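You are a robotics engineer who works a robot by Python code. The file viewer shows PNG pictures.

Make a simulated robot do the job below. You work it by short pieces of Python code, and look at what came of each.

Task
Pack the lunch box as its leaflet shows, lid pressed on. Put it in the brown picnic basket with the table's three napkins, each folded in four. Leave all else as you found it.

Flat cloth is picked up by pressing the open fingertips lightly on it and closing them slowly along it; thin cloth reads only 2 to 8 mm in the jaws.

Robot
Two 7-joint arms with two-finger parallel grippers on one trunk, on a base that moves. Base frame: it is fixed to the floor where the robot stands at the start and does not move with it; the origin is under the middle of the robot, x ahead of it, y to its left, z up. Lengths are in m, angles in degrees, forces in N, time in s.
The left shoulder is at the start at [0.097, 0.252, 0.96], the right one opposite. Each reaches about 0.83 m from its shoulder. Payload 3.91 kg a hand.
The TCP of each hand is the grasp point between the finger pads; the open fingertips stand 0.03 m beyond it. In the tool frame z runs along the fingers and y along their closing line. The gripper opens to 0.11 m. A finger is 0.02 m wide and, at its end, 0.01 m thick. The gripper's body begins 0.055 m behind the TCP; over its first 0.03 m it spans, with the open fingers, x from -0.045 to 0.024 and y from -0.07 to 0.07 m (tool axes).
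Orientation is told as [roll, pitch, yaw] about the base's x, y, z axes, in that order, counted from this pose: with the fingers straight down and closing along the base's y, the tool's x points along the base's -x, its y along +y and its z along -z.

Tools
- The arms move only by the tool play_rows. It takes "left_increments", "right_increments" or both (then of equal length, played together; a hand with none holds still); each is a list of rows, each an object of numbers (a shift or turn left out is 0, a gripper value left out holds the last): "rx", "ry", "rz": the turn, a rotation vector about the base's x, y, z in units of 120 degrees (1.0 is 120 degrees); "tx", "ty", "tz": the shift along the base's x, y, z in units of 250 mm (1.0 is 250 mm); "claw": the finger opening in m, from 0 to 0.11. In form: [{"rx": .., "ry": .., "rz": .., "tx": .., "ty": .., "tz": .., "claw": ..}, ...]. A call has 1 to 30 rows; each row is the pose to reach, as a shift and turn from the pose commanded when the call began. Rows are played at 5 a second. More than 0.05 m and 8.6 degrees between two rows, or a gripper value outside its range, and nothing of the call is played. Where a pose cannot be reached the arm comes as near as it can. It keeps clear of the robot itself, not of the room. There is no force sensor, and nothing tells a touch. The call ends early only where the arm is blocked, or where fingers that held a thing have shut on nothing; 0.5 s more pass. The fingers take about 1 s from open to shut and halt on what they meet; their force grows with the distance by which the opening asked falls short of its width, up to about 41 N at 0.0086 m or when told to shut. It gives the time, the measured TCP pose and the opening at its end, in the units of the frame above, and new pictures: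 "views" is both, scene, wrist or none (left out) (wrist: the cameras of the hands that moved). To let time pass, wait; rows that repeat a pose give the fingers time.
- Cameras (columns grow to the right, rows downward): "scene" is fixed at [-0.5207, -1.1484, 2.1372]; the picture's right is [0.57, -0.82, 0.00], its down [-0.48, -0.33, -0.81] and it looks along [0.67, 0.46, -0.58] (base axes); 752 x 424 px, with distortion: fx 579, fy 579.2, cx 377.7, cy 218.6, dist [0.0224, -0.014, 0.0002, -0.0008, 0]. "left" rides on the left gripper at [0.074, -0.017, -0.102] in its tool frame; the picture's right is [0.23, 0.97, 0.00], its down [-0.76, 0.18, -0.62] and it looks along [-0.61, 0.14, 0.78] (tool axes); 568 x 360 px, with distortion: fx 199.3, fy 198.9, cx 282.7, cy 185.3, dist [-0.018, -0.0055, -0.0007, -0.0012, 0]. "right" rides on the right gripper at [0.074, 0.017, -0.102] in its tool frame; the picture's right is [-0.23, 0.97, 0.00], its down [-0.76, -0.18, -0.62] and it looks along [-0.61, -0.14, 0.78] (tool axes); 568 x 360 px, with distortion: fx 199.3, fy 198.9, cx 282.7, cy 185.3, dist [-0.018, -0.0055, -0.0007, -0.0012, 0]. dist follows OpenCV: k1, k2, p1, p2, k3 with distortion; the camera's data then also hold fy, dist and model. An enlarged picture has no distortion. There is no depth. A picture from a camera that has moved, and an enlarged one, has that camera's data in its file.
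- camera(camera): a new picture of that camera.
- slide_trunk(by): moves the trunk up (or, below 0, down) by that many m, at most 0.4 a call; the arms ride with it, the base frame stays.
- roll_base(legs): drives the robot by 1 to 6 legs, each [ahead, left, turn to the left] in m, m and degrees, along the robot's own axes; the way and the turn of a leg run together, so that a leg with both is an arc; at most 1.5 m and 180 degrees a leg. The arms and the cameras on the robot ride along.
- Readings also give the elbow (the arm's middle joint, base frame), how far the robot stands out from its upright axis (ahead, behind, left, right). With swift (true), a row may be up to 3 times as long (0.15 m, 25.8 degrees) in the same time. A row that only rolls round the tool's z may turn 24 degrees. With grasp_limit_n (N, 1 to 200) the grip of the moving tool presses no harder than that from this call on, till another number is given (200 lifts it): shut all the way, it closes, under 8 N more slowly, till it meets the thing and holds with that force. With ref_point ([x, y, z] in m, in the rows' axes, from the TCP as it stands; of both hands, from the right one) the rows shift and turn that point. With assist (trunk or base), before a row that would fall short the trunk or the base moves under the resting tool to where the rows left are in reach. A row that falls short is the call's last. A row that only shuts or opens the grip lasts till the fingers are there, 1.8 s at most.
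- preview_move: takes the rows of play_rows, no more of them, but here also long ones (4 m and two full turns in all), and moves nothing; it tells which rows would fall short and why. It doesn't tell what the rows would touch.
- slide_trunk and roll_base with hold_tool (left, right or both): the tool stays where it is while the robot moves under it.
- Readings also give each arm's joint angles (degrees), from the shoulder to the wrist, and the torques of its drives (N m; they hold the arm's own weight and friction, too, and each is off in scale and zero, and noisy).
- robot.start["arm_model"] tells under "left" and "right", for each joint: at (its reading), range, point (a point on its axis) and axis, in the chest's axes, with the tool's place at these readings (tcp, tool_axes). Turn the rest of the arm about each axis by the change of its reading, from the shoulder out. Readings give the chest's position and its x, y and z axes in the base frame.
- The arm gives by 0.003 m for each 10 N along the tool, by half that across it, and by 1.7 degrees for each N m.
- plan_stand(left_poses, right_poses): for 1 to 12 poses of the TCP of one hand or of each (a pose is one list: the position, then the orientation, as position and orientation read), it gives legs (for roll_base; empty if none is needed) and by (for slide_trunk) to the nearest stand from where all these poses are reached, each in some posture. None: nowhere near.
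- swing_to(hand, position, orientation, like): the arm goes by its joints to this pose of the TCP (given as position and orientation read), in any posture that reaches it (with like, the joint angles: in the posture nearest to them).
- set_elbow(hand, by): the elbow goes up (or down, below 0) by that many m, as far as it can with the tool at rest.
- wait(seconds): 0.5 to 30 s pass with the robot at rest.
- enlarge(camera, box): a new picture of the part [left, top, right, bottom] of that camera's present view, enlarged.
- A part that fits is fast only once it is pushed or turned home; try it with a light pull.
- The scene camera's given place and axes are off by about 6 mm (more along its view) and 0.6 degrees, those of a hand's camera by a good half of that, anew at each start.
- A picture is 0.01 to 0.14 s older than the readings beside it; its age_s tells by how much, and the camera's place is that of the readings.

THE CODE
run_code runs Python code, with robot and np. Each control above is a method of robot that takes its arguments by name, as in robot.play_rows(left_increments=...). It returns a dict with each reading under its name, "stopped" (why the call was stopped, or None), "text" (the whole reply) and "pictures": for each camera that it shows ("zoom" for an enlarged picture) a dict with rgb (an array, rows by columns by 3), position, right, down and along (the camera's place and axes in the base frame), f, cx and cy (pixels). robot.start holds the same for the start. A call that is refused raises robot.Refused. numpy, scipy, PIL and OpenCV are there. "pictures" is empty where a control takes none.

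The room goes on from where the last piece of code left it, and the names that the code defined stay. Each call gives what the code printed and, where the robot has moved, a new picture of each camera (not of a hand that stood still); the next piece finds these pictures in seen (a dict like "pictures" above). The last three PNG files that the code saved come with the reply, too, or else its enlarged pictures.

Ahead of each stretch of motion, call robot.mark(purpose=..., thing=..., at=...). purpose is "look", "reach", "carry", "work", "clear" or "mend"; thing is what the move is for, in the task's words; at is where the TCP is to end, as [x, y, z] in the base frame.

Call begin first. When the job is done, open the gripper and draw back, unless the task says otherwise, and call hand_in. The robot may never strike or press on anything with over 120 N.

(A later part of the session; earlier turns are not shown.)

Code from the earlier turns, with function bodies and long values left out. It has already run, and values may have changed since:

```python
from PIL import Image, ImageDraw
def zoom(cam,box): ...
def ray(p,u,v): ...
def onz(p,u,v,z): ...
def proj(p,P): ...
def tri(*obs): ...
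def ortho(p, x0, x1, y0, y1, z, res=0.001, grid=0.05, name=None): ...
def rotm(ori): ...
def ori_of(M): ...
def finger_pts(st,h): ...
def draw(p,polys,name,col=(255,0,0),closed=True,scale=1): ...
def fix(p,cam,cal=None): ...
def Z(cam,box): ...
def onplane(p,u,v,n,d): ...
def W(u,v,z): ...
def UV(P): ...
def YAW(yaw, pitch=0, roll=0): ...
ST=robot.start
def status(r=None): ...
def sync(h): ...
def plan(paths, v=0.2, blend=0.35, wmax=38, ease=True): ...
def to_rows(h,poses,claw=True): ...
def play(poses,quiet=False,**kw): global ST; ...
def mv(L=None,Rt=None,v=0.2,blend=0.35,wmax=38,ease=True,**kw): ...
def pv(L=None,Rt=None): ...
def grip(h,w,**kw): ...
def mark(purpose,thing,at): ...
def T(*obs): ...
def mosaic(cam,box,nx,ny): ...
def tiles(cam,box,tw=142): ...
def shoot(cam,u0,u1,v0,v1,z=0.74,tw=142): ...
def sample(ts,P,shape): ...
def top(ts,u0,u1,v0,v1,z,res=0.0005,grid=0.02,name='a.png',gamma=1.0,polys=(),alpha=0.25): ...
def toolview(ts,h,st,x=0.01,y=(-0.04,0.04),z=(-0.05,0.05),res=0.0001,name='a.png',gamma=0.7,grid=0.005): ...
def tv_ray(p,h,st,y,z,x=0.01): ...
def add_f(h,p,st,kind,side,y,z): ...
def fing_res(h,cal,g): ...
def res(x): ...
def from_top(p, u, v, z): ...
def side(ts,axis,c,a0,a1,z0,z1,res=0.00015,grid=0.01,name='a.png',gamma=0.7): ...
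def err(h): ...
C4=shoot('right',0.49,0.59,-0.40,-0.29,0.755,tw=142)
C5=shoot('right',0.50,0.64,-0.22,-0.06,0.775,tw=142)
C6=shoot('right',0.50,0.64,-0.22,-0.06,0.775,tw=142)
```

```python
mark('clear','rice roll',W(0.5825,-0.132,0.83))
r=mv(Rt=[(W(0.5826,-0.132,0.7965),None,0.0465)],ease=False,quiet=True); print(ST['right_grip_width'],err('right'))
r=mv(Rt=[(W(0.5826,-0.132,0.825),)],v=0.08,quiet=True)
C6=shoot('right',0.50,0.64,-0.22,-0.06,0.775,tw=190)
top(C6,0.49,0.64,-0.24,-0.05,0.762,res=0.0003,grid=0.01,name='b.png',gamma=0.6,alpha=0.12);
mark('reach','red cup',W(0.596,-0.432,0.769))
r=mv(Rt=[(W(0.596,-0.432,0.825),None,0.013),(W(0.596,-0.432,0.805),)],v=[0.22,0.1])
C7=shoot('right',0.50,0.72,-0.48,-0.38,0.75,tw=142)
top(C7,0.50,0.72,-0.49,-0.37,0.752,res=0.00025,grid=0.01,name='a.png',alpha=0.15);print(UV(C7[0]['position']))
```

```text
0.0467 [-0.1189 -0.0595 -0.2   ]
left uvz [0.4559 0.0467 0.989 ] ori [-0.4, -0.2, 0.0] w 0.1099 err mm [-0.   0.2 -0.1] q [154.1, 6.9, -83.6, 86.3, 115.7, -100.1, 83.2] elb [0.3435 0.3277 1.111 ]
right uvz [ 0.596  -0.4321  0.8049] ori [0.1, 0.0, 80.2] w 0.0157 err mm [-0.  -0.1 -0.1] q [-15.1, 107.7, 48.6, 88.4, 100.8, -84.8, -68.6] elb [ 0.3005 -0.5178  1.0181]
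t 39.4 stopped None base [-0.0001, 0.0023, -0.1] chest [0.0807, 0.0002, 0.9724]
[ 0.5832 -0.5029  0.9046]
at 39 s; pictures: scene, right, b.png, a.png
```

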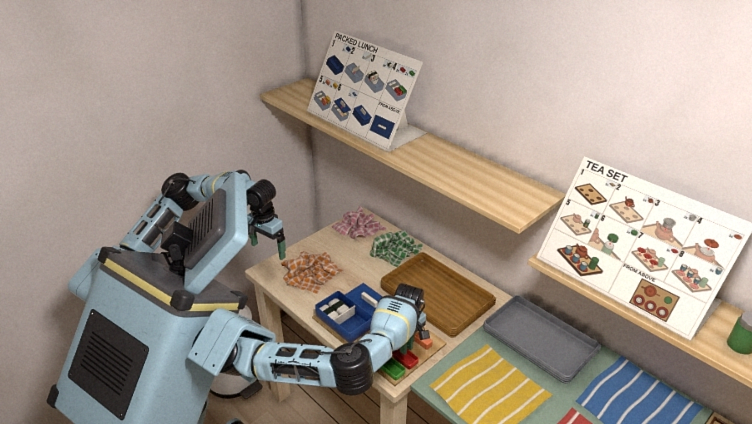

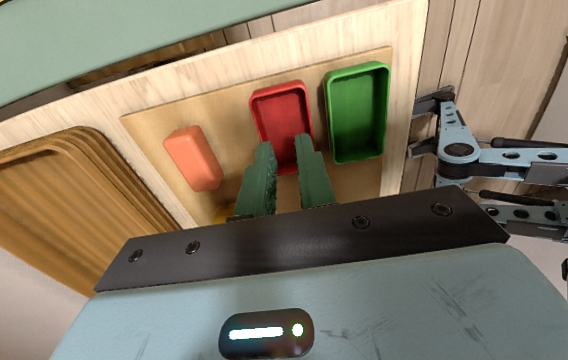

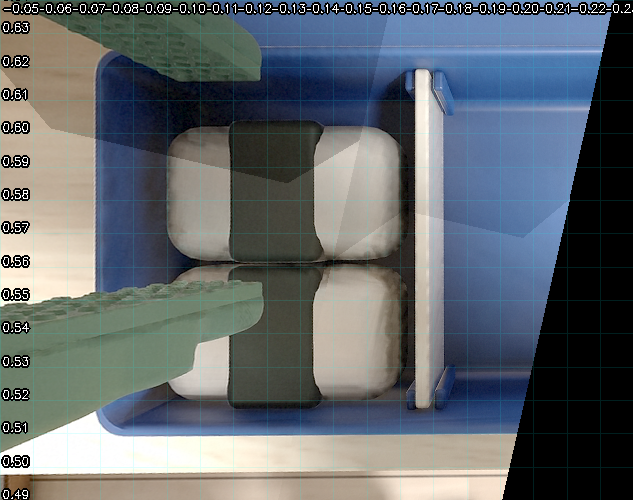

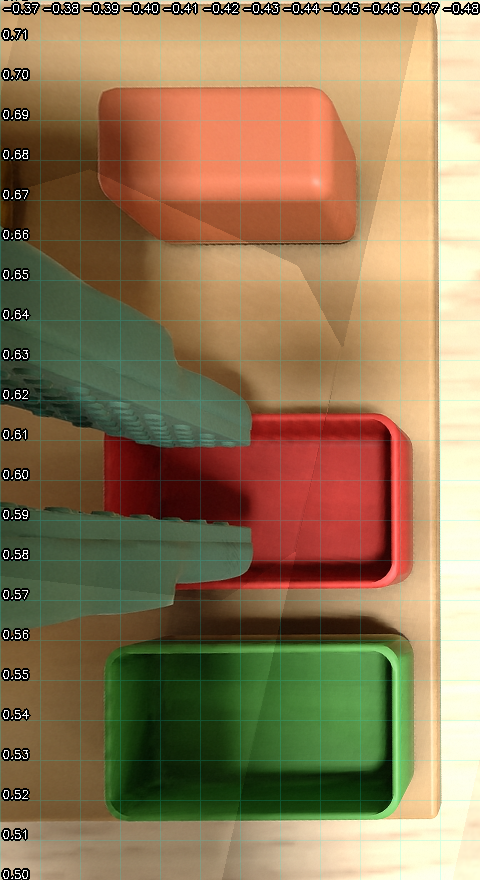

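```python
r=mv(Rt=[(W(0.5949,-0.433,0.79),None,0.012),(W(0.5949,-0.433,0.7675),)],v=[0.04,0.06],quiet=True,grasp_limit_n=12); print(ST['right_grip_width'],err('right'))
r=grip('right',0.0225,quiet=True); print(ST['right_grip_width'],err('right'))
mark('carry','red cup',W(0.5445,-0.221,0.771))
r=mv(Rt=[(W(0.5949,-0.433,0.785),),(W(0.592,-0.42,0.825),)],v=[0.06,0.12])
a=Z('right',[200,50,380,220])
```

```text
0.0128 [ 0.2718 -0.2313 -0.7   ]
0.0188 [ 0.4861 -0.295   0.4   ]
left uvz [0.4558 0.0467 0.989 ] ori [-0.4, -0.2, 0.0] w 0.1099 err mm [-0.1  0.2 -0.1] q [154.3, 6.9, -83.5, 86.2, 115.7, -100.2, 83.2] elb [0.3434 0.3265 1.1101]
right uvz [ 0.5916 -0.4199  0.8249] ori [0.2, 0.0, 80.2] w 0.0188 err mm [-0.4  0.1 -0.1] q [-13.6, 107.7, 50.8, 90.3, 101.0, -88.0, -66.3] elb [ 0.2994 -0.5179  1.021 ]
t 42.8 stopped None base [-0.0001, 0.0023, -0.1] chest [0.0808, 0.0001, 0.9714]
at 43 s; pictures: scene, right, 222_zoom.png
```

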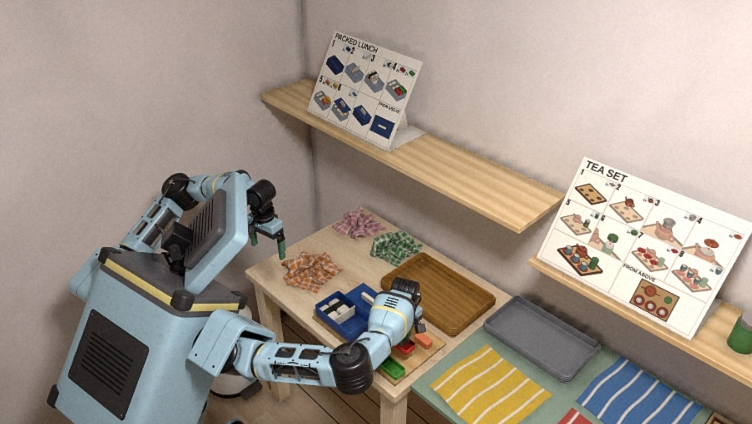

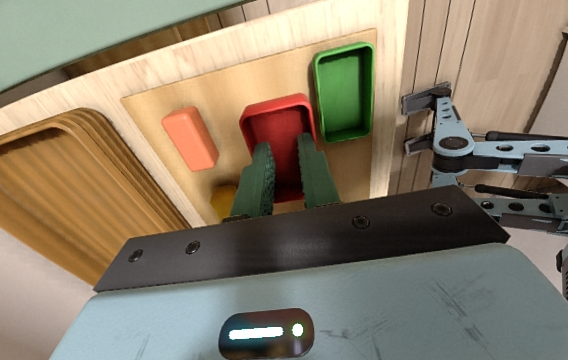

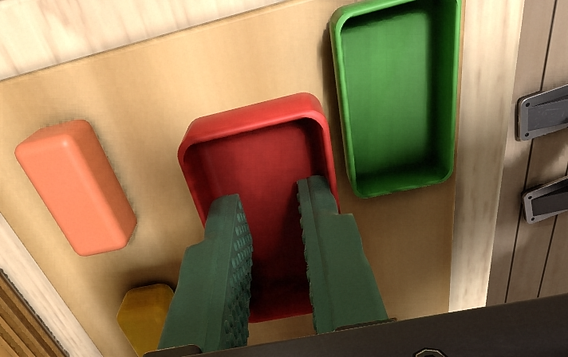

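```python
r=mv(Rt=[(W(0.5442,-0.2228,0.832),),(W(0.5442,-0.2228,0.820),)],v=[0.2,0.08])
C8=shoot('right',0.50,0.64,-0.28,-0.15,0.775,tw=142)
top(C8,0.49,0.64,-0.29,-0.13,0.776,res=0.0002,grid=0.01,name='a.png',gamma=0.6,alpha=0.12);print(UV(C8[0]['position']))
```

```text
left uvz [0.4559 0.0465 0.9889] ori [-0.4, -0.2, 0.0] w 0.1099 err mm [-0.1 -0.  -0.2] q [154.1, 6.9, -83.6, 86.3, 115.6, -100.0, 83.2] elb [0.3433 0.3277 1.1109]
right uvz [ 0.5443 -0.2226  0.8191] ori [0.1, 0.2, 80.2] w 0.0188 err mm [ 0.1  0.2 -0.9] q [-17.6, 123.0, 55.0, 111.9, 105.0, -79.1, -32.4] elb [ 0.3578 -0.463   1.061 ]
t 44.6 stopped None base [-0.0001, 0.0023, -0.1] chest [0.0808, -0.0003, 0.9724]
[ 0.5313 -0.293   0.9191]
at 45 s; pictures: scene, right, a.png
```

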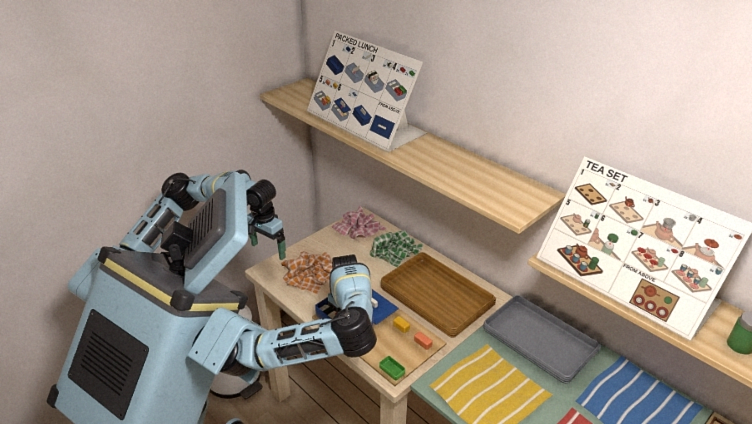

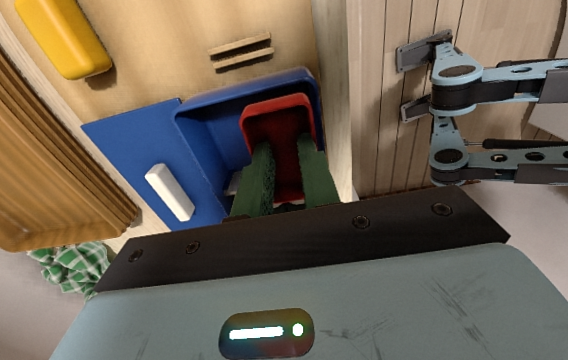

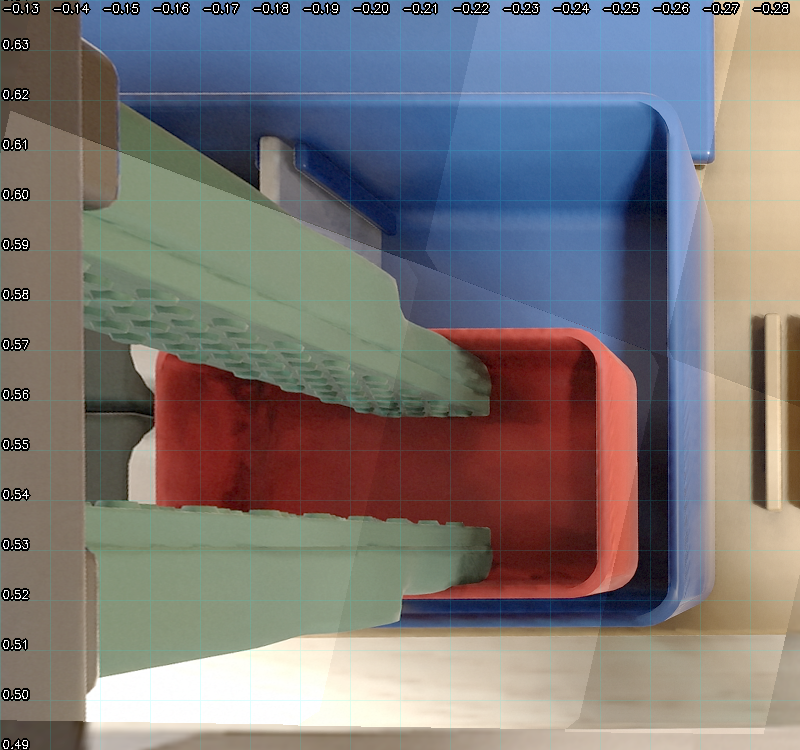

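```python
r=mv(Rt=[(W(0.5442,-0.2228,0.785),),(W(0.5442,-0.2228,0.7712),)],v=[0.08,0.04],quiet=True); print(err('right'))
assert err('right')[2]<3
mark('clear','red cup',W(0.5442,-0.2228,0.825))
r=grip('right',0.0125,quiet=True); print(ST['right_grip_width'])
mark('reach','green cup',W(0.5372,-0.433,0.7675))
r=mv(Rt=[(W(0.5442,-0.2228,0.832),),(W(0.5372,-0.433,0.825),),(W(0.5372,-0.433,0.795),)],v=[0.12,0.2,0.1],blend=0.3)
C7=shoot('right',0.50,0.60,-0.48,-0.38,0.75,tw=142)
top(C7,0.49,0.60,-0.49,-0.37,0.752,res=0.00025,grid=0.01,name='a.png',alpha=0.15);print(UV(C7[0]['position']))
a=Z('scene',[305,280,385,340])
Image.fromarray(a['rgb']).save('b.png')
```

```text
[ 0.2964  0.3716 -0.5   ]
0.0128
left uvz [0.4558 0.0467 0.989 ] ori [-0.4, -0.2, 0.0] w 0.1099 err mm [-0.1  0.2 -0.1] q [154.3, 6.9, -83.5, 86.2, 115.8, -100.2, 83.2] elb [0.3435 0.3265 1.1101]
right uvz [ 0.5367 -0.4332  0.7944] ori [0.1, 0.2, 80.1] w 0.0128 err mm [-0.5 -0.2 -0.6] q [-7.8, 95.9, 46.8, 102.8, 94.0, -90.0, -63.0] elb [ 0.2496 -0.546   0.983 ]
t 49.2 stopped None base [-0.0001, 0.0023, -0.1] chest [0.0811, -0.0002, 0.971]
[ 0.5238 -0.5035  0.8945]
at 49 s; pictures: scene, right, a.png, b.png
```

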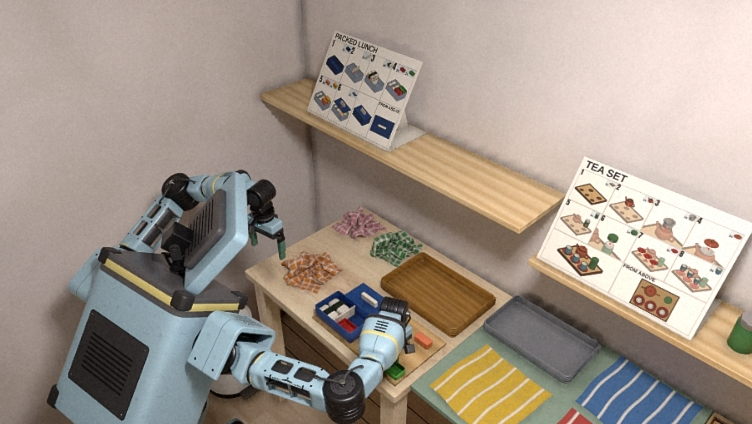

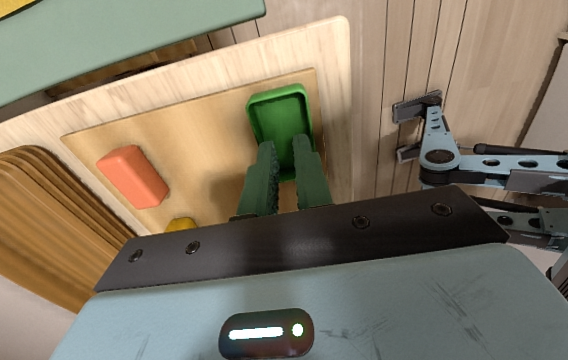

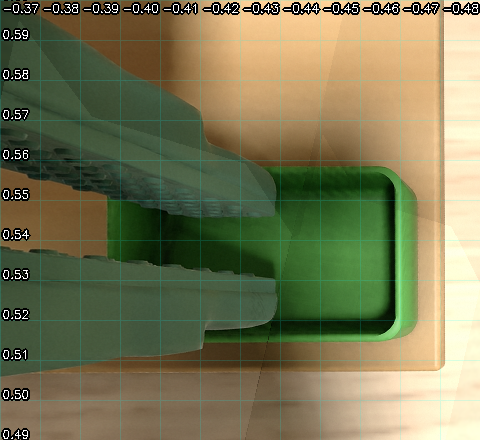

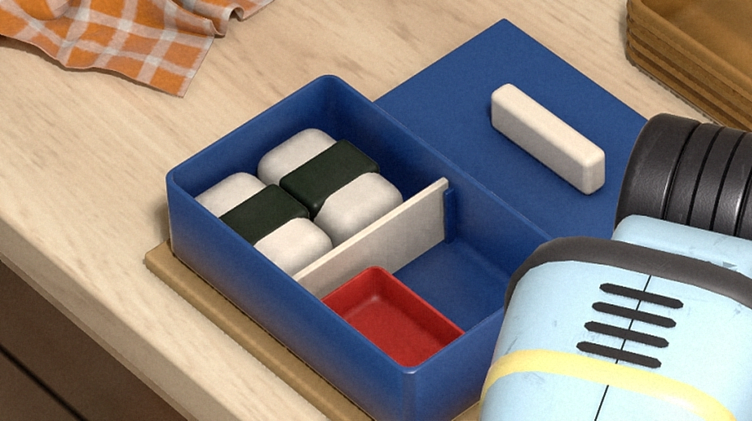

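```python
r=mv(Rt=[(W(0.5368,-0.4337,0.7675),)],v=0.06,quiet=True); print(ST['right_grip_width'],err('right'))
r=grip('right',0.0225,quiet=True); print(ST['right_grip_width'],err('right'))
assert ST['right_grip_width']<0.0205
mark('carry','green cup',W(0.5908,-0.2228,0.771))
r=mv(Rt=[(W(0.5368,-0.4337,0.785),),(W(0.54,-0.425,0.834),),(W(0.5908,-0.2228,0.834),),(W(0.5908,-0.2228,0.80),)],v=[0.06,0.13,0.2,0.08],blend=0.3)
C8=shoot('right',0.50,0.64,-0.28,-0.15,0.775,tw=142)
top(C8,0.49,0.64,-0.29,-0.13,0.755,res=0.00025,grid=0.01,name='a.png',gamma=0.6,alpha=0.12);print(UV(C8[0]['position']))
```

```text
0.0128 [ 0.1711  0.5637 -0.2   ]
0.0188 [0.1711 0.5637 0.    ]
left uvz [0.4558 0.0467 0.989 ] ori [-0.4, -0.2, 0.0] w 0.1099 err mm [-0.1  0.2 -0.1] q [154.2, 6.9, -83.5, 86.3, 115.7, -100.1, 83.2] elb [0.3433 0.3276 1.11  ]
right uvz [ 0.5914 -0.2226  0.7995] ori [0.1, 0.1, 80.2] w 0.0188 err mm [ 0.6  0.2 -0.5] q [-22.1, 128.2, 54.2, 101.0, 106.0, -76.0, -38.7] elb [ 0.3819 -0.4382  1.057 ]
t 53.7 stopped None base [-0.0001, 0.0023, -0.1] chest [0.081, 0.0001, 0.9717]
[ 0.5784 -0.293   0.8995]
at 54 s; pictures: scene, right, a.png
```

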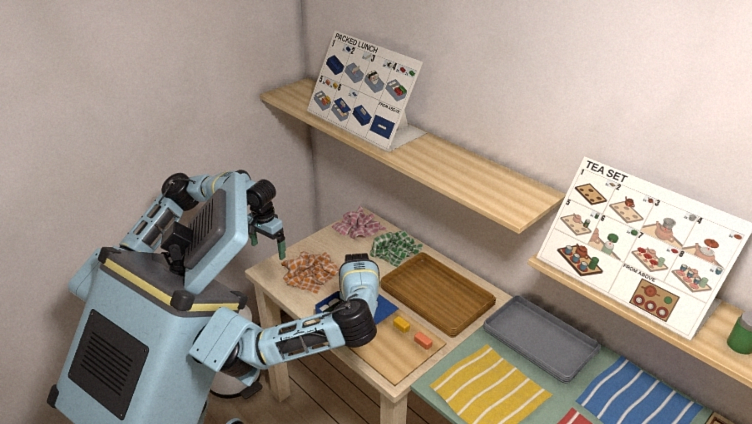

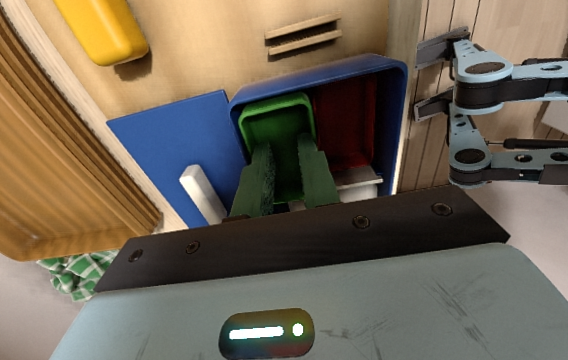

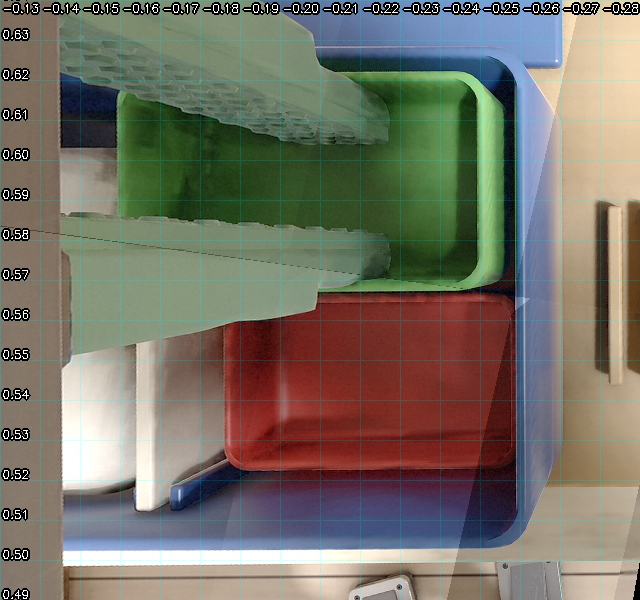

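```python
r=mv(Rt=[(W(0.5904,-0.2228,0.7712),)],v=0.05,quiet=True); print(err('right'))
assert err('right')[2]<3
mark('clear','green cup',W(0.5904,-0.2228,0.825))
r=grip('right',0.0125,quiet=True); print(ST['right_grip_width'])
mark('reach','salmon piece',W(0.684,-0.4245,0.778))
r=mv(Rt=[(W(0.5904,-0.2228,0.80),),(W(0.5904,-0.2228,0.832),),(W(0.684,-0.4245,0.825),None,0.04),(W(0.684,-0.4245,0.80),)],v=[0.1,0.12,0.2,0.1],blend=0.3)
C7=shoot('right',0.65,0.72,-0.47,-0.29,0.75,tw=142)
top(C7,0.64,0.73,-0.48,-0.28,0.754,res=0.00022,grid=0.01,name='a.png',alpha=0.15);print(UV(C7[0]['position']))
top(C4,0.64,0.73,-0.48,-0.28,0.754,res=0.00022,grid=0.01,name='b.png',alpha=0.15);
```

```text
[ 0.3812 -0.0983 -0.3   ]
0.0128
left uvz [0.4558 0.0467 0.989 ] ori [-0.4, -0.2, 0.0] w 0.1099 err mm [-0.1  0.2 -0.1] q [154.1, 6.9, -83.6, 86.3, 115.7, -100.0, 83.2] elb [0.3433 0.3277 1.1111]
right uvz [ 0.684  -0.4246  0.7996] ori [0.0, 0.3, 80.3] w 0.0389 err mm [ 0.  -0.1 -0.4] q [-28.6, 124.4, 52.9, 62.4, 109.4, -81.3, -79.2] elb [ 0.3786 -0.4542  1.026 ]
t 58.0 stopped None base [-0.0001, 0.0023, -0.1] chest [0.0808, 0.0001, 0.9722]
[ 0.671  -0.4949  0.8996]
at 58 s; pictures: scene, right, a.png, b.png
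```

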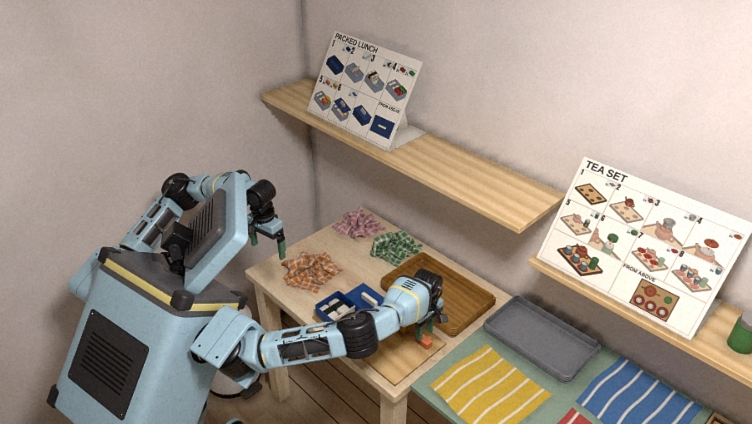

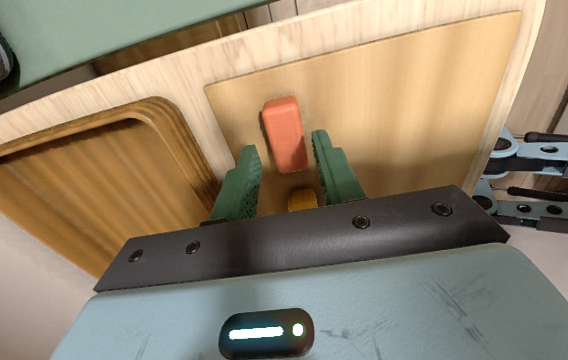

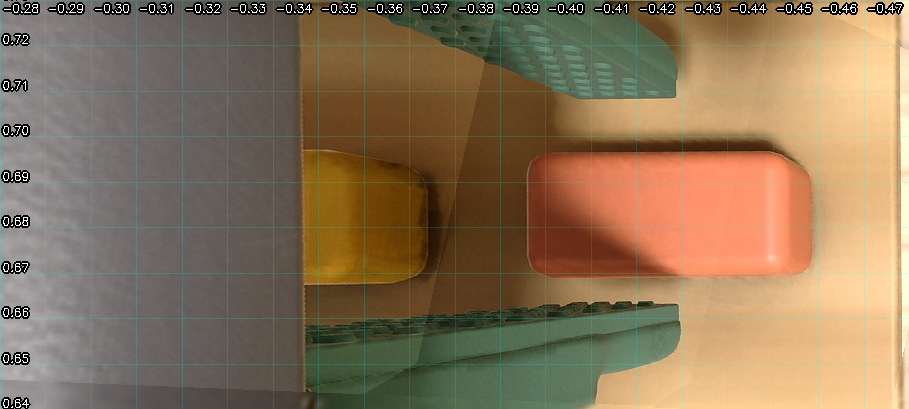

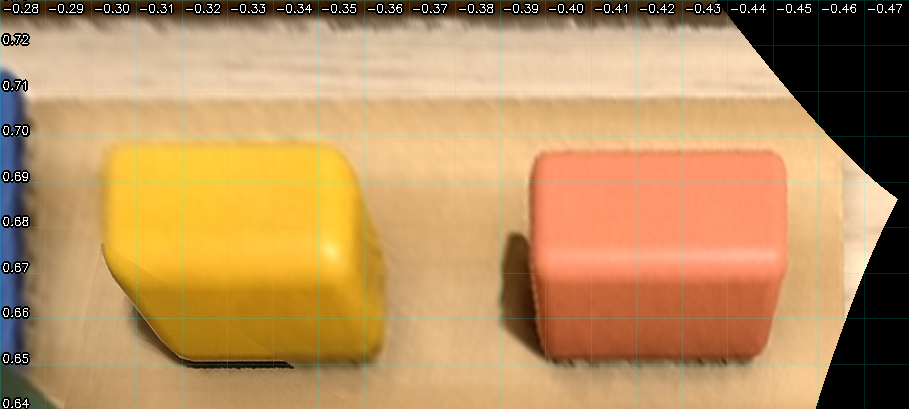

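```python
r=mv(Rt=[(W(0.683,-0.4245,0.779),)],v=0.06,quiet=True)
r=grip('right',0.0,grasp_limit_n=4,quiet=True); print(ST['right_grip_width'],err('right'))
assert ST['right_grip_width']>0.02
mark('carry','salmon piece',W(0.5456,-0.223,0.791))
r=mv(Rt=[(W(0.683,-0.4245,0.795),),(W(0.675,-0.415,0.845),),(W(0.5456,-0.223,0.845),),(W(0.5456,-0.223,0.81),),(W(0.5456,-0.223,0.7915),)],v=[0.07,0.13,0.2,0.08,0.04],blend=0.3)
C8=shoot('right',0.50,0.64,-0.28,-0.15,0.775,tw=142)
top(C8,0.49,0.64,-0.29,-0.13,0.755,res=0.00025,grid=0.01,name='a.png',gamma=0.6,alpha=0.12);print(UV(C8[0]['position']))
```

```text
0.0267 [ 0.1432  0.2817 -0.1   ]
left uvz [0.4558 0.0467 0.989 ] ori [-0.4, -0.2, 0.0] w 0.1099 err mm [-0.1  0.2 -0.1] q [154.2, 6.9, -83.5, 86.3, 115.7, -100.1, 83.2] elb [0.3434 0.3276 1.1101]
right uvz [ 0.5457 -0.2229  0.7911] ori [-0.1, 0.0, 80.1] w 0.0267 err mm [ 0.1  0.1 -0.4] q [-19.7, 123.2, 52.9, 112.3, 102.6, -75.3, -31.9] elb [ 0.3626 -0.461   1.052 ]
t 64.2 stopped None base [-0.0001, 0.0023, -0.1] chest [0.081, 0.0001, 0.9717]
[ 0.5323 -0.2936  0.8907]
at 64 s; pictures: scene, right, a.png
```

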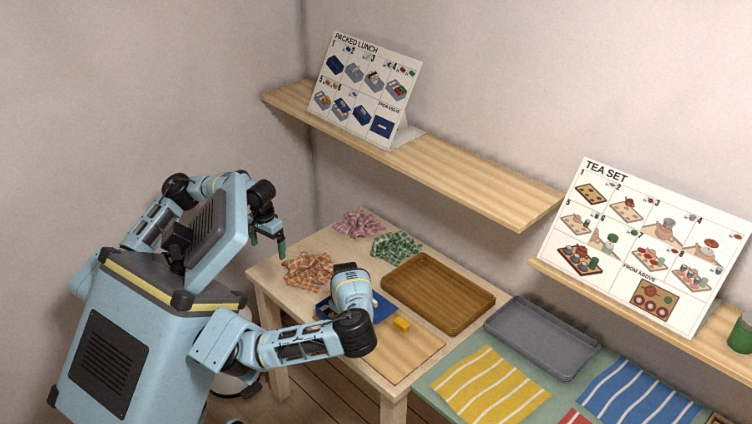

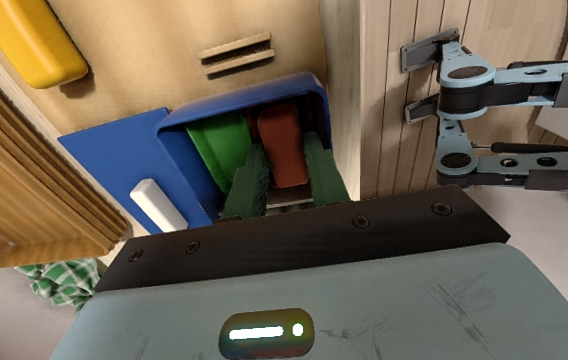

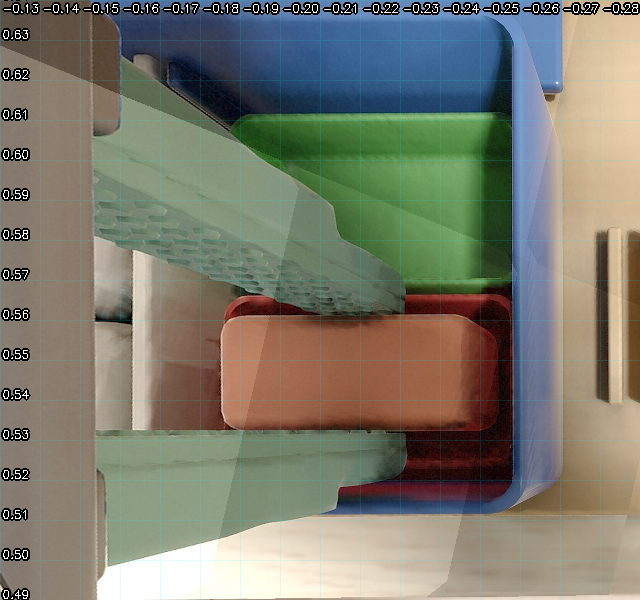

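```python
mark('clear','salmon piece',W(0.5456,-0.223,0.83))
r=mv(Rt=[(W(0.5456,-0.223,0.7895),None,0.031)],ease=False,quiet=True); print(ST['right_grip_width'],err('right'))
mark('reach','egg piece',W(0.6825,-0.3315,0.779))
r=mv(Rt=[(W(0.5456,-0.223,0.805),),(W(0.5456,-0.223,0.832),),(W(0.6825,-0.3315,0.828),None,0.042),(W(0.6825,-0.3315,0.798),)],v=[0.06,0.12,0.2,0.1],blend=0.3)
C7=shoot('right',0.65,0.72,-0.38,-0.28,0.75,tw=142)
top(C7,0.64,0.73,-0.39,-0.27,0.755,res=0.00022,grid=0.01,name='a.png',alpha=0.15);print(UV(C7[0]['position']))
```

```text
0.0307 [-0.0146  0.1544 -0.1   ]
left uvz [0.4559 0.0467 0.989 ] ori [-0.4, -0.2, 0.0] w 0.1099 err mm [-0.   0.2 -0.1] q [154.2, 6.9, -83.5, 86.3, 115.7, -100.1, 83.2] elb [0.3435 0.3265 1.11  ]
right uvz [ 0.6832 -0.3321  0.7969] ori [0.0, 0.3, 80.2] w 0.0418 err mm [ 0.7 -0.6 -1.1] q [-27.7, 129.7, 52.9, 71.8, 110.2, -78.6, -65.8] elb [ 0.3959 -0.4306  1.0381]
t 67.5 stopped None base [-0.0001, 0.0023, -0.1] chest [0.081, 0.0001, 0.9717]
[ 0.67   -0.4023  0.8973]
at 68 s; pictures: scene, right, a.png
```

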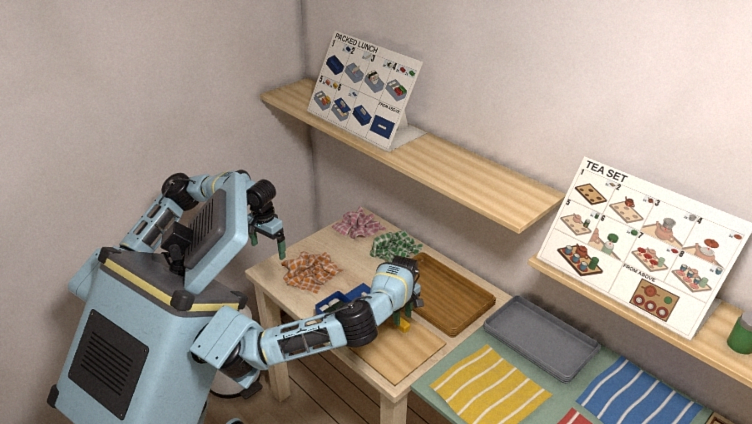

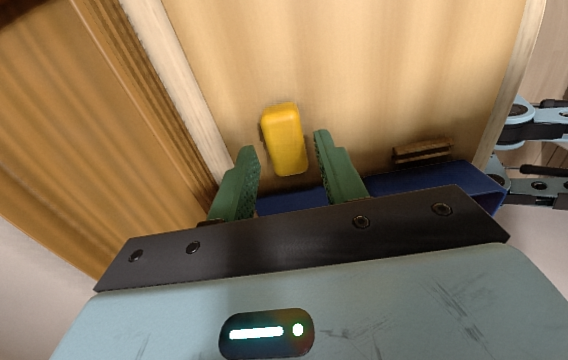

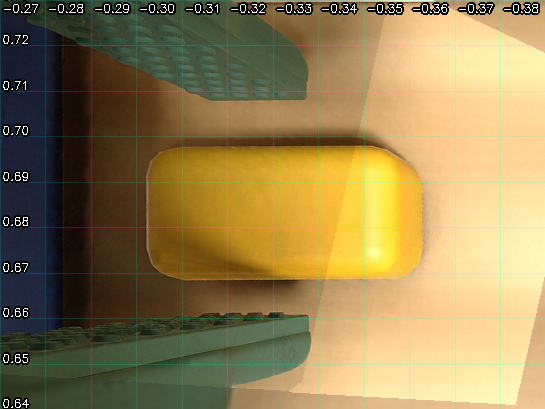

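```python
r=mv(Rt=[(W(0.6828,-0.3297,0.7785),)],v=0.06,quiet=True)
r=grip('right',0.0,grasp_limit_n=4,quiet=True); w=ST['right_grip_width']; print(w,err('right'))
assert w>0.02
mark('carry','egg piece',W(0.5887,-0.223,0.79))
r=mv(Rt=[(W(0.6828,-0.3297,0.795),),(W(0.68,-0.327,0.846),),(W(0.5887,-0.223,0.846),),(W(0.5887,-0.223,0.81),),(W(0.5887,-0.223,0.7897),)],v=[0.07,0.13,0.18,0.08,0.04],blend=0.3,quiet=True); print(err('right'),ST['right_grip_width'])
assert err('right')[2]<2
mark('clear','egg piece',W(0.5887,-0.223,0.83))
r=grip('right',w+0.0042,quiet=True); print(ST['right_grip_width'])
r=mv(Rt=[(W(0.5887,-0.223,0.805),),(W(0.5887,-0.223,0.83),)],v=[0.06,0.12])
C9=shoot('right',0.50,0.75,-0.28,-0.08,0.76,tw=142)
top(C9,0.49,0.76,-0.29,-0.06,0.755,res=0.0003,grid=0.01,name='a.png',gamma=0.6,alpha=0.12);print(UV(C9[0]['position']))
top(C9,0.60,0.76,-0.29,-0.06,0.737,res=0.0003,grid=0.01,name='b.png',gamma=0.6,alpha=0.12)
top(C5,0.60,0.76,-0.29,-0.06,0.737,res=0.0003,grid=0.01,name='c.png',gamma=0.6,alpha=0.12);
```

```text
0.0284 [ 0.2289 -0.0022  0.3   ]
[ 0.3723  0.0035 -0.5   ] 0.0284
0.0322
left uvz [0.4558 0.0468 0.989 ] ori [-0.4, -0.2, 0.0] w 0.1099 err mm [-0.2  0.3 -0.1] q [154.3, 6.9, -83.5, 86.2, 115.7, -100.1, 83.2] elb [0.3436 0.3265 1.1103]
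right uvz [ 0.5889 -0.2231  0.8305] ori [-0.1, -0.1, 80.1] w 0.0322 err mm [ 0.2 -0.1  0.5] q [-18.3, 128.0, 54.5, 101.0, 108.5, -79.0, -39.3] elb [ 0.3751 -0.4407  1.0689]
t 74.4 stopped None base [-0.0001, 0.0023, -0.1] chest [0.081, 0.0001, 0.9713]
[ 0.5755 -0.2941  0.9301]
at 74 s; pictures: scene, right, a.png, b.png, c.png
```

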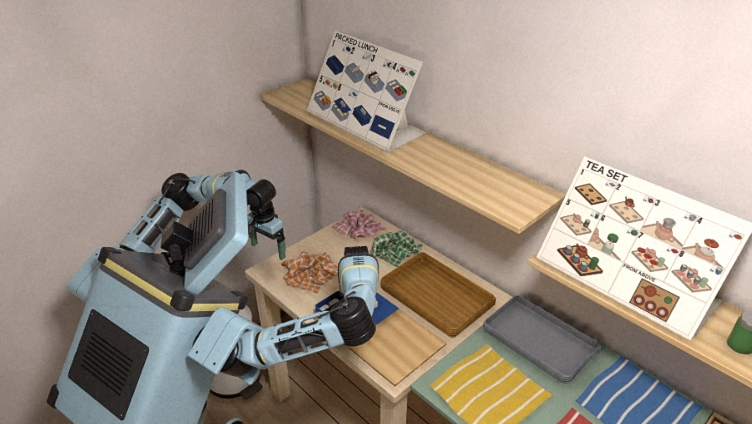

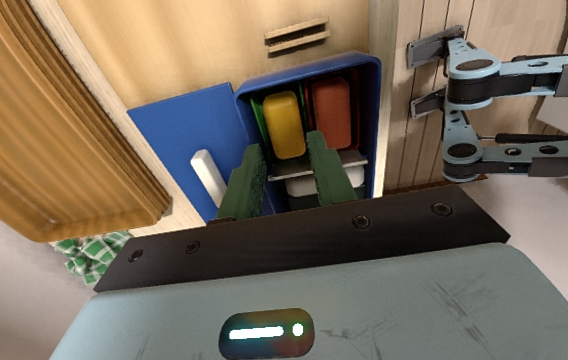

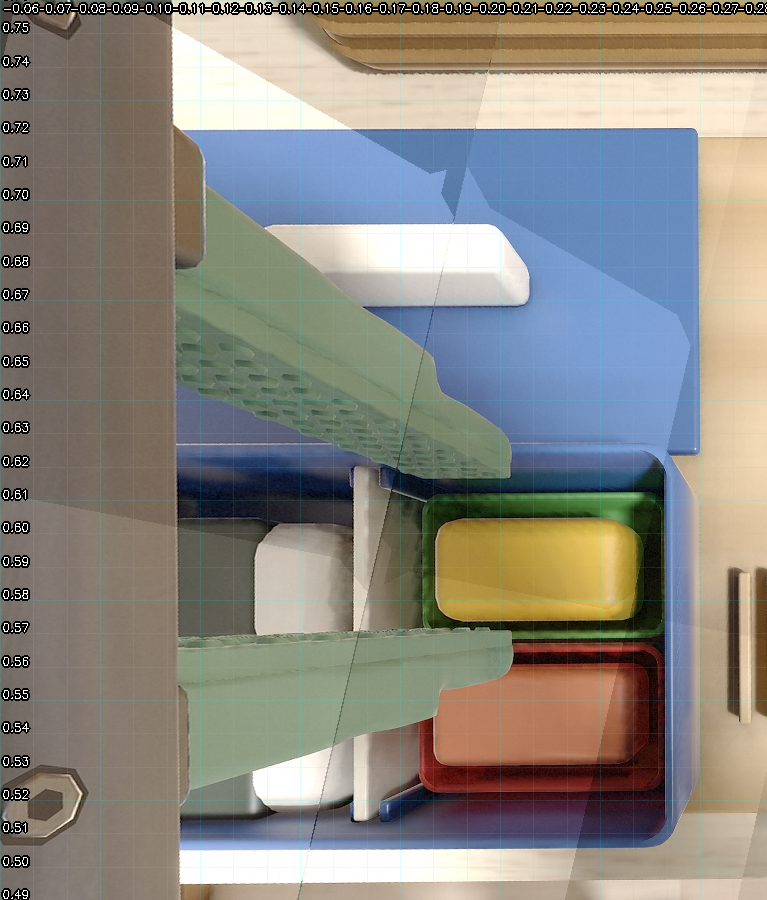

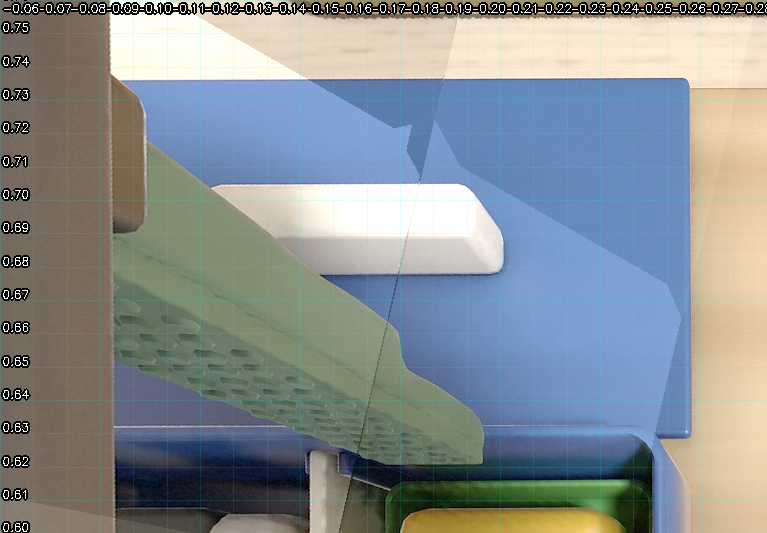

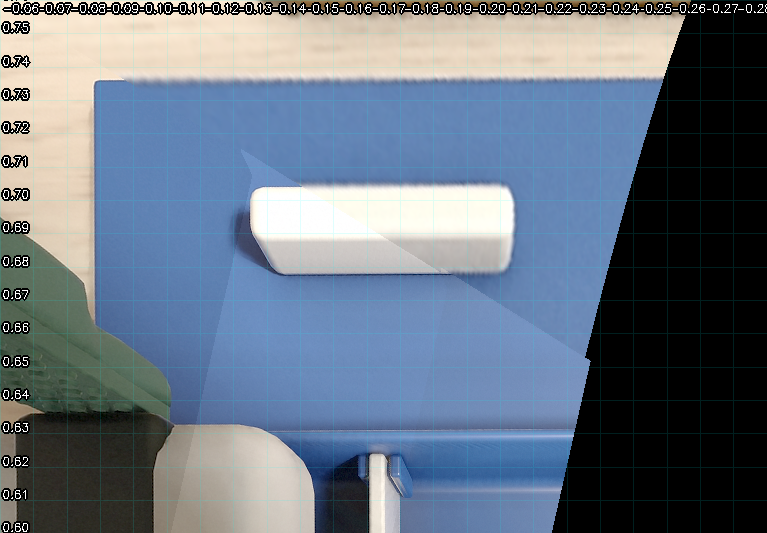

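```python
mark('reach','lid',W(0.6828,-0.1778,0.772))
r=mv(Rt=[(W(0.6828,-0.1778,0.828),None,0.03),(W(0.6828,-0.1778,0.80),)],v=[0.2,0.1])
D1=shoot('right',0.50,0.75,-0.28,-0.08,0.75,tw=142)
top(D1,0.61,0.76,-0.29,-0.07,0.737,res=0.0002,grid=0.01,name='a.png',gamma=0.7,alpha=0.12);print(UV(D1[0]['position']))
top(D1,0.49,0.64,-0.29,-0.07,0.776,res=0.0002,grid=0.01,name='b.png',gamma=0.7,alpha=0.12);
```

```text
left uvz [0.4559 0.0467 0.9889] ori [-0.4, -0.2, 0.0] w 0.1099 err mm [-0.   0.2 -0.2] q [154.3, 6.9, -83.5, 86.2, 115.7, -100.1, 83.2] elb [0.3436 0.3265 1.1103]
right uvz [ 0.683  -0.1773  0.7996] ori [0.0, -0.1, 80.2] w 0.0284 err mm [ 0.2  0.5 -0.4] q [-30.2, 144.7, 56.6, 74.0, 113.3, -76.4, -49.5] elb [ 0.437  -0.3536  1.05  ]
t 75.9 stopped None base [-0.0001, 0.0023, -0.1] chest [0.0811, 0.0001, 0.9712]
[ 0.67   -0.2482  0.8993]
at 76 s; pictures: scene, right, a.png, b.png
```

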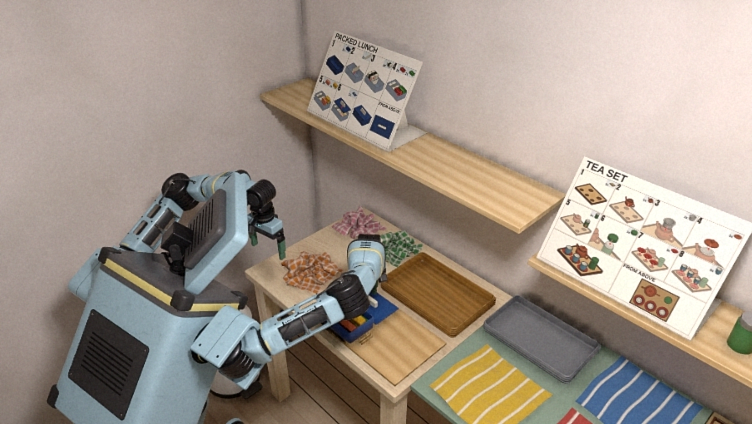

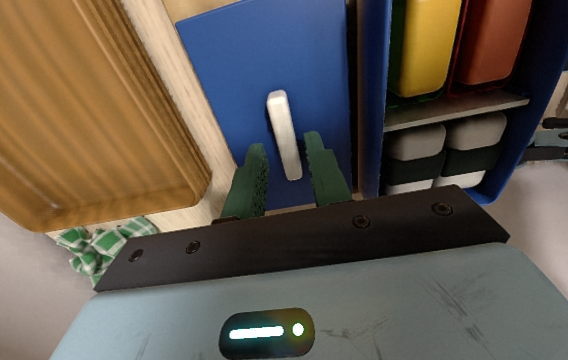

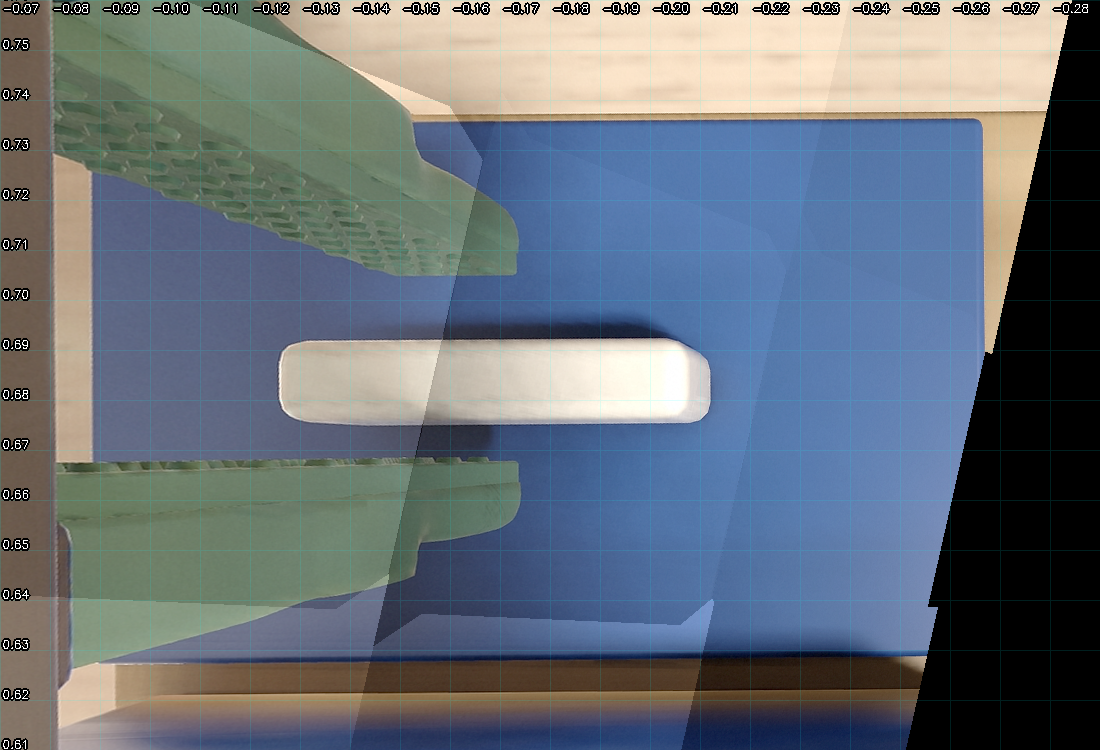

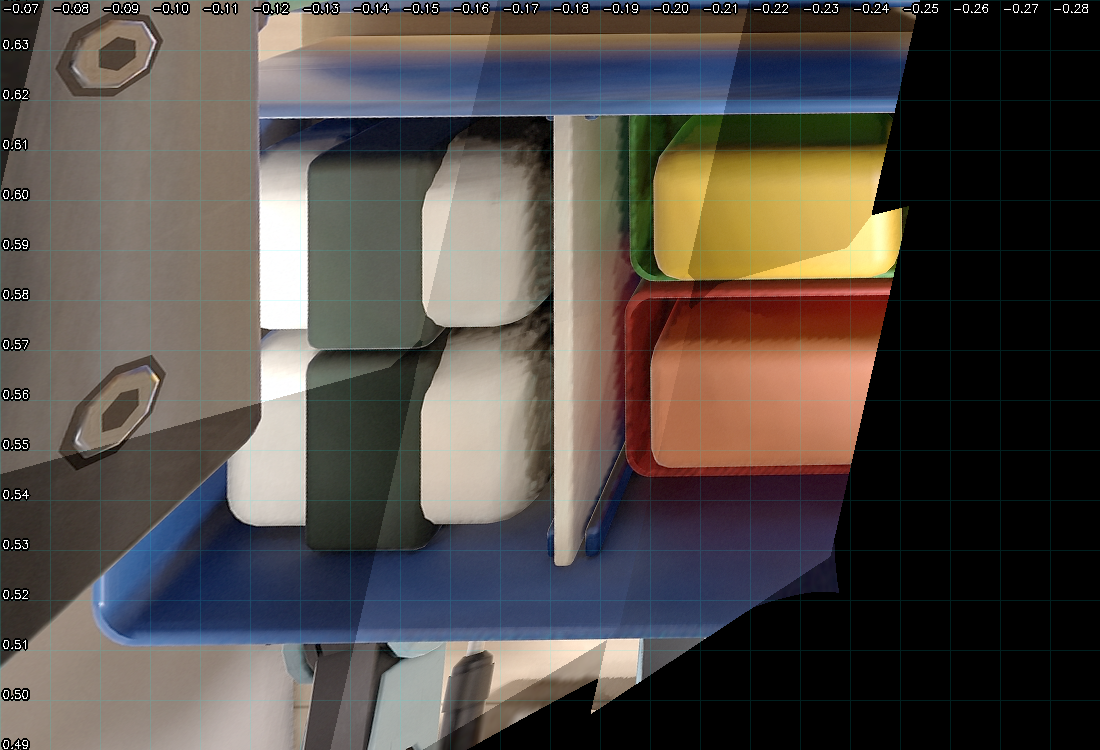

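```python
r=mv(Rt=[(W(0.6818,-0.1779,0.772),)],v=0.06,quiet=True);print(err('right'))
r=grip('right',0.0,grasp_limit_n=200,quiet=True); w=ST['right_grip_width']; print(w,err('right'))
assert w>0.008
mark('carry','lid',W(0.5673,-0.1779,0.815))
r=mv(Rt=[(W(0.6822,-0.1779,0.79),),(W(0.6822,-0.1779,0.84),),(W(0.5673,-0.1779,0.84),),(W(0.5673,-0.1779,0.825),)],v=[0.07,0.12,0.15,0.06],blend=0.2)
D2=shoot('right',0.50,0.64,-0.28,-0.08,0.78,tw=115)
top(D2,0.49,0.64,-0.29,-0.07,0.790,res=0.0002,grid=0.01,name='a.png',gamma=0.7,alpha=0.12);print(UV(D2[0]['position']))
a=Z('left',[110,50,210,150]); Image.fromarray(a['rgb']).save('b.png')
a=Z('scene',[305,295,385,345]); Image.fromarray(a['rgb']).save('c.png')
```

```text
[ 0.5781 -0.1107  0.    ]
0.013 [0.6592 0.0052 0.1   ]
left uvz [0.4559 0.0467 0.9889] ori [-0.4, -0.2, 0.0] w 0.1099 err mm [-0.   0.2 -0.2] q [154.2, 6.9, -83.6, 86.3, 115.7, -100.1, 83.2] elb [0.3433 0.3277 1.1099]
right uvz [ 0.5671 -0.1784  0.8248] ori [0.0, 0.1, 80.0] w 0.013 err mm [-0.2 -0.5 -0.2] q [-18.7, 132.3, 55.1, 105.6, 109.0, -76.3, -31.1] elb [ 0.3868 -0.4201  1.078 ]
t 80.1 stopped None base [-0.0001, 0.0023, -0.1] chest [0.081, 0.0, 0.9719]
[ 0.5539 -0.2489  0.9246]
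at 80 s; pictures: scene, right, a.png, b.png, c.png
```

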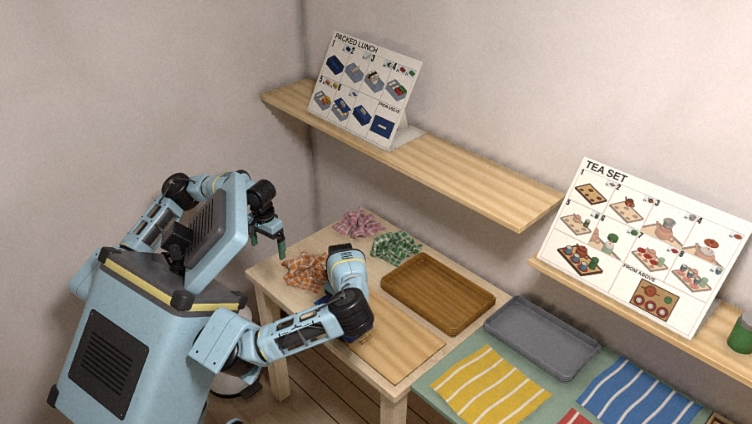

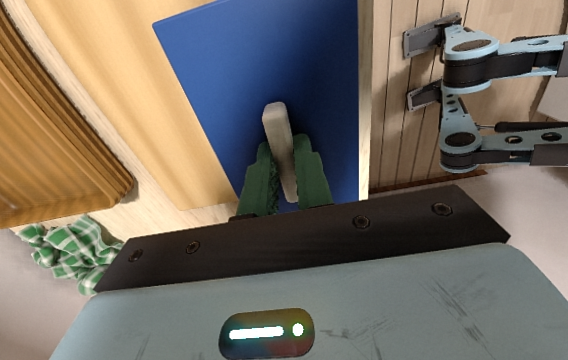

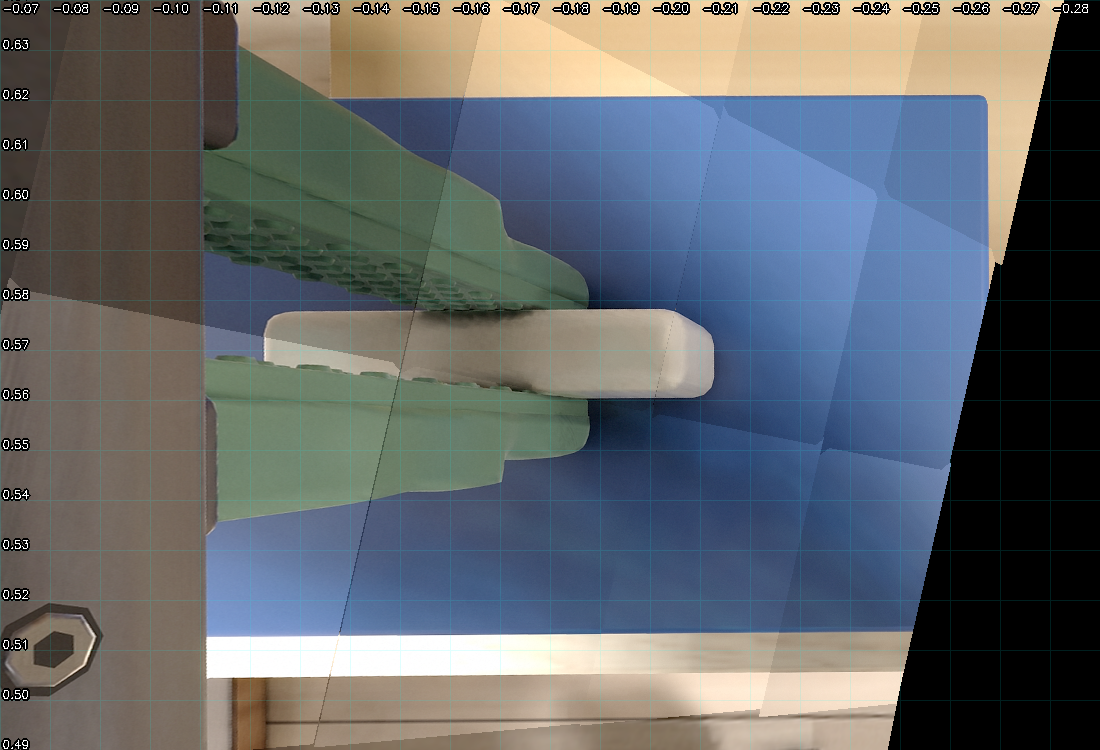

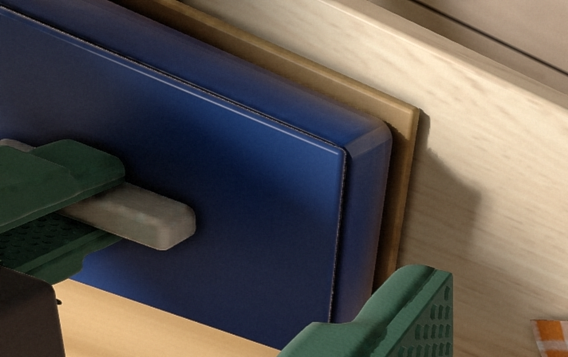

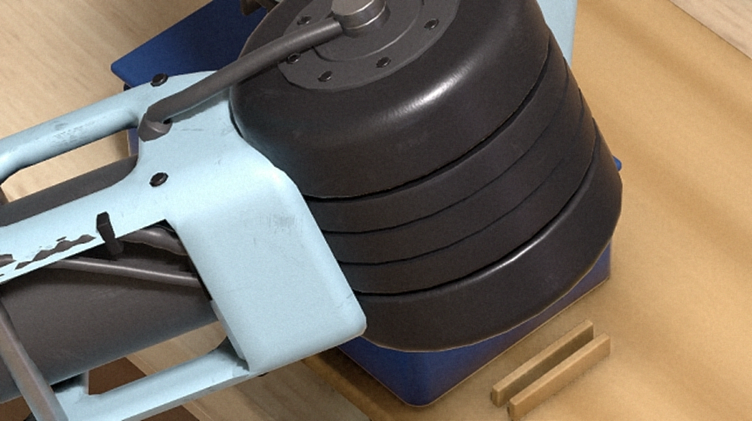

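```python
mark('work','lid',W(0.5675,-0.1777,0.814))
r=mv(Rt=[(W(0.5675,-0.1777,0.8135),)],v=0.02);print(ST['right_joint torques'])
a=Z('left',[150,60,210,110]); Image.fromarray(a['rgb']).save('b.png')
a=Z('scene',[305,295,385,345]); Image.fromarray(a['rgb']).save('c.png')
```

```text
left uvz [0.4553 0.0467 0.9892] ori [-0.4, -0.2, 0.0] w 0.1099 err mm [-0.6  0.2  0.1] q [154.2, 6.9, -83.6, 86.3, 115.7, -100.1, 83.2] elb [0.3434 0.3266 1.1101]
right uvz [ 0.5681 -0.1776  0.818 ] ori [0.0, 0.1, 80.1] w 0.013 err mm [0.6 0.1 4.5] q [-19.5, 132.6, 54.8, 105.5, 108.5, -75.4, -31.1] elb [ 0.3898 -0.4196  1.0761]
t 81.1 stopped None base [-0.0001, 0.0023, -0.1] chest [0.0802, 0.0003, 0.9719]
[12.86, 4.58, 5.48, -2.26, -0.04, 0.45, 0.14]
at 81 s; pictures: scene, right, b.png, c.png
```

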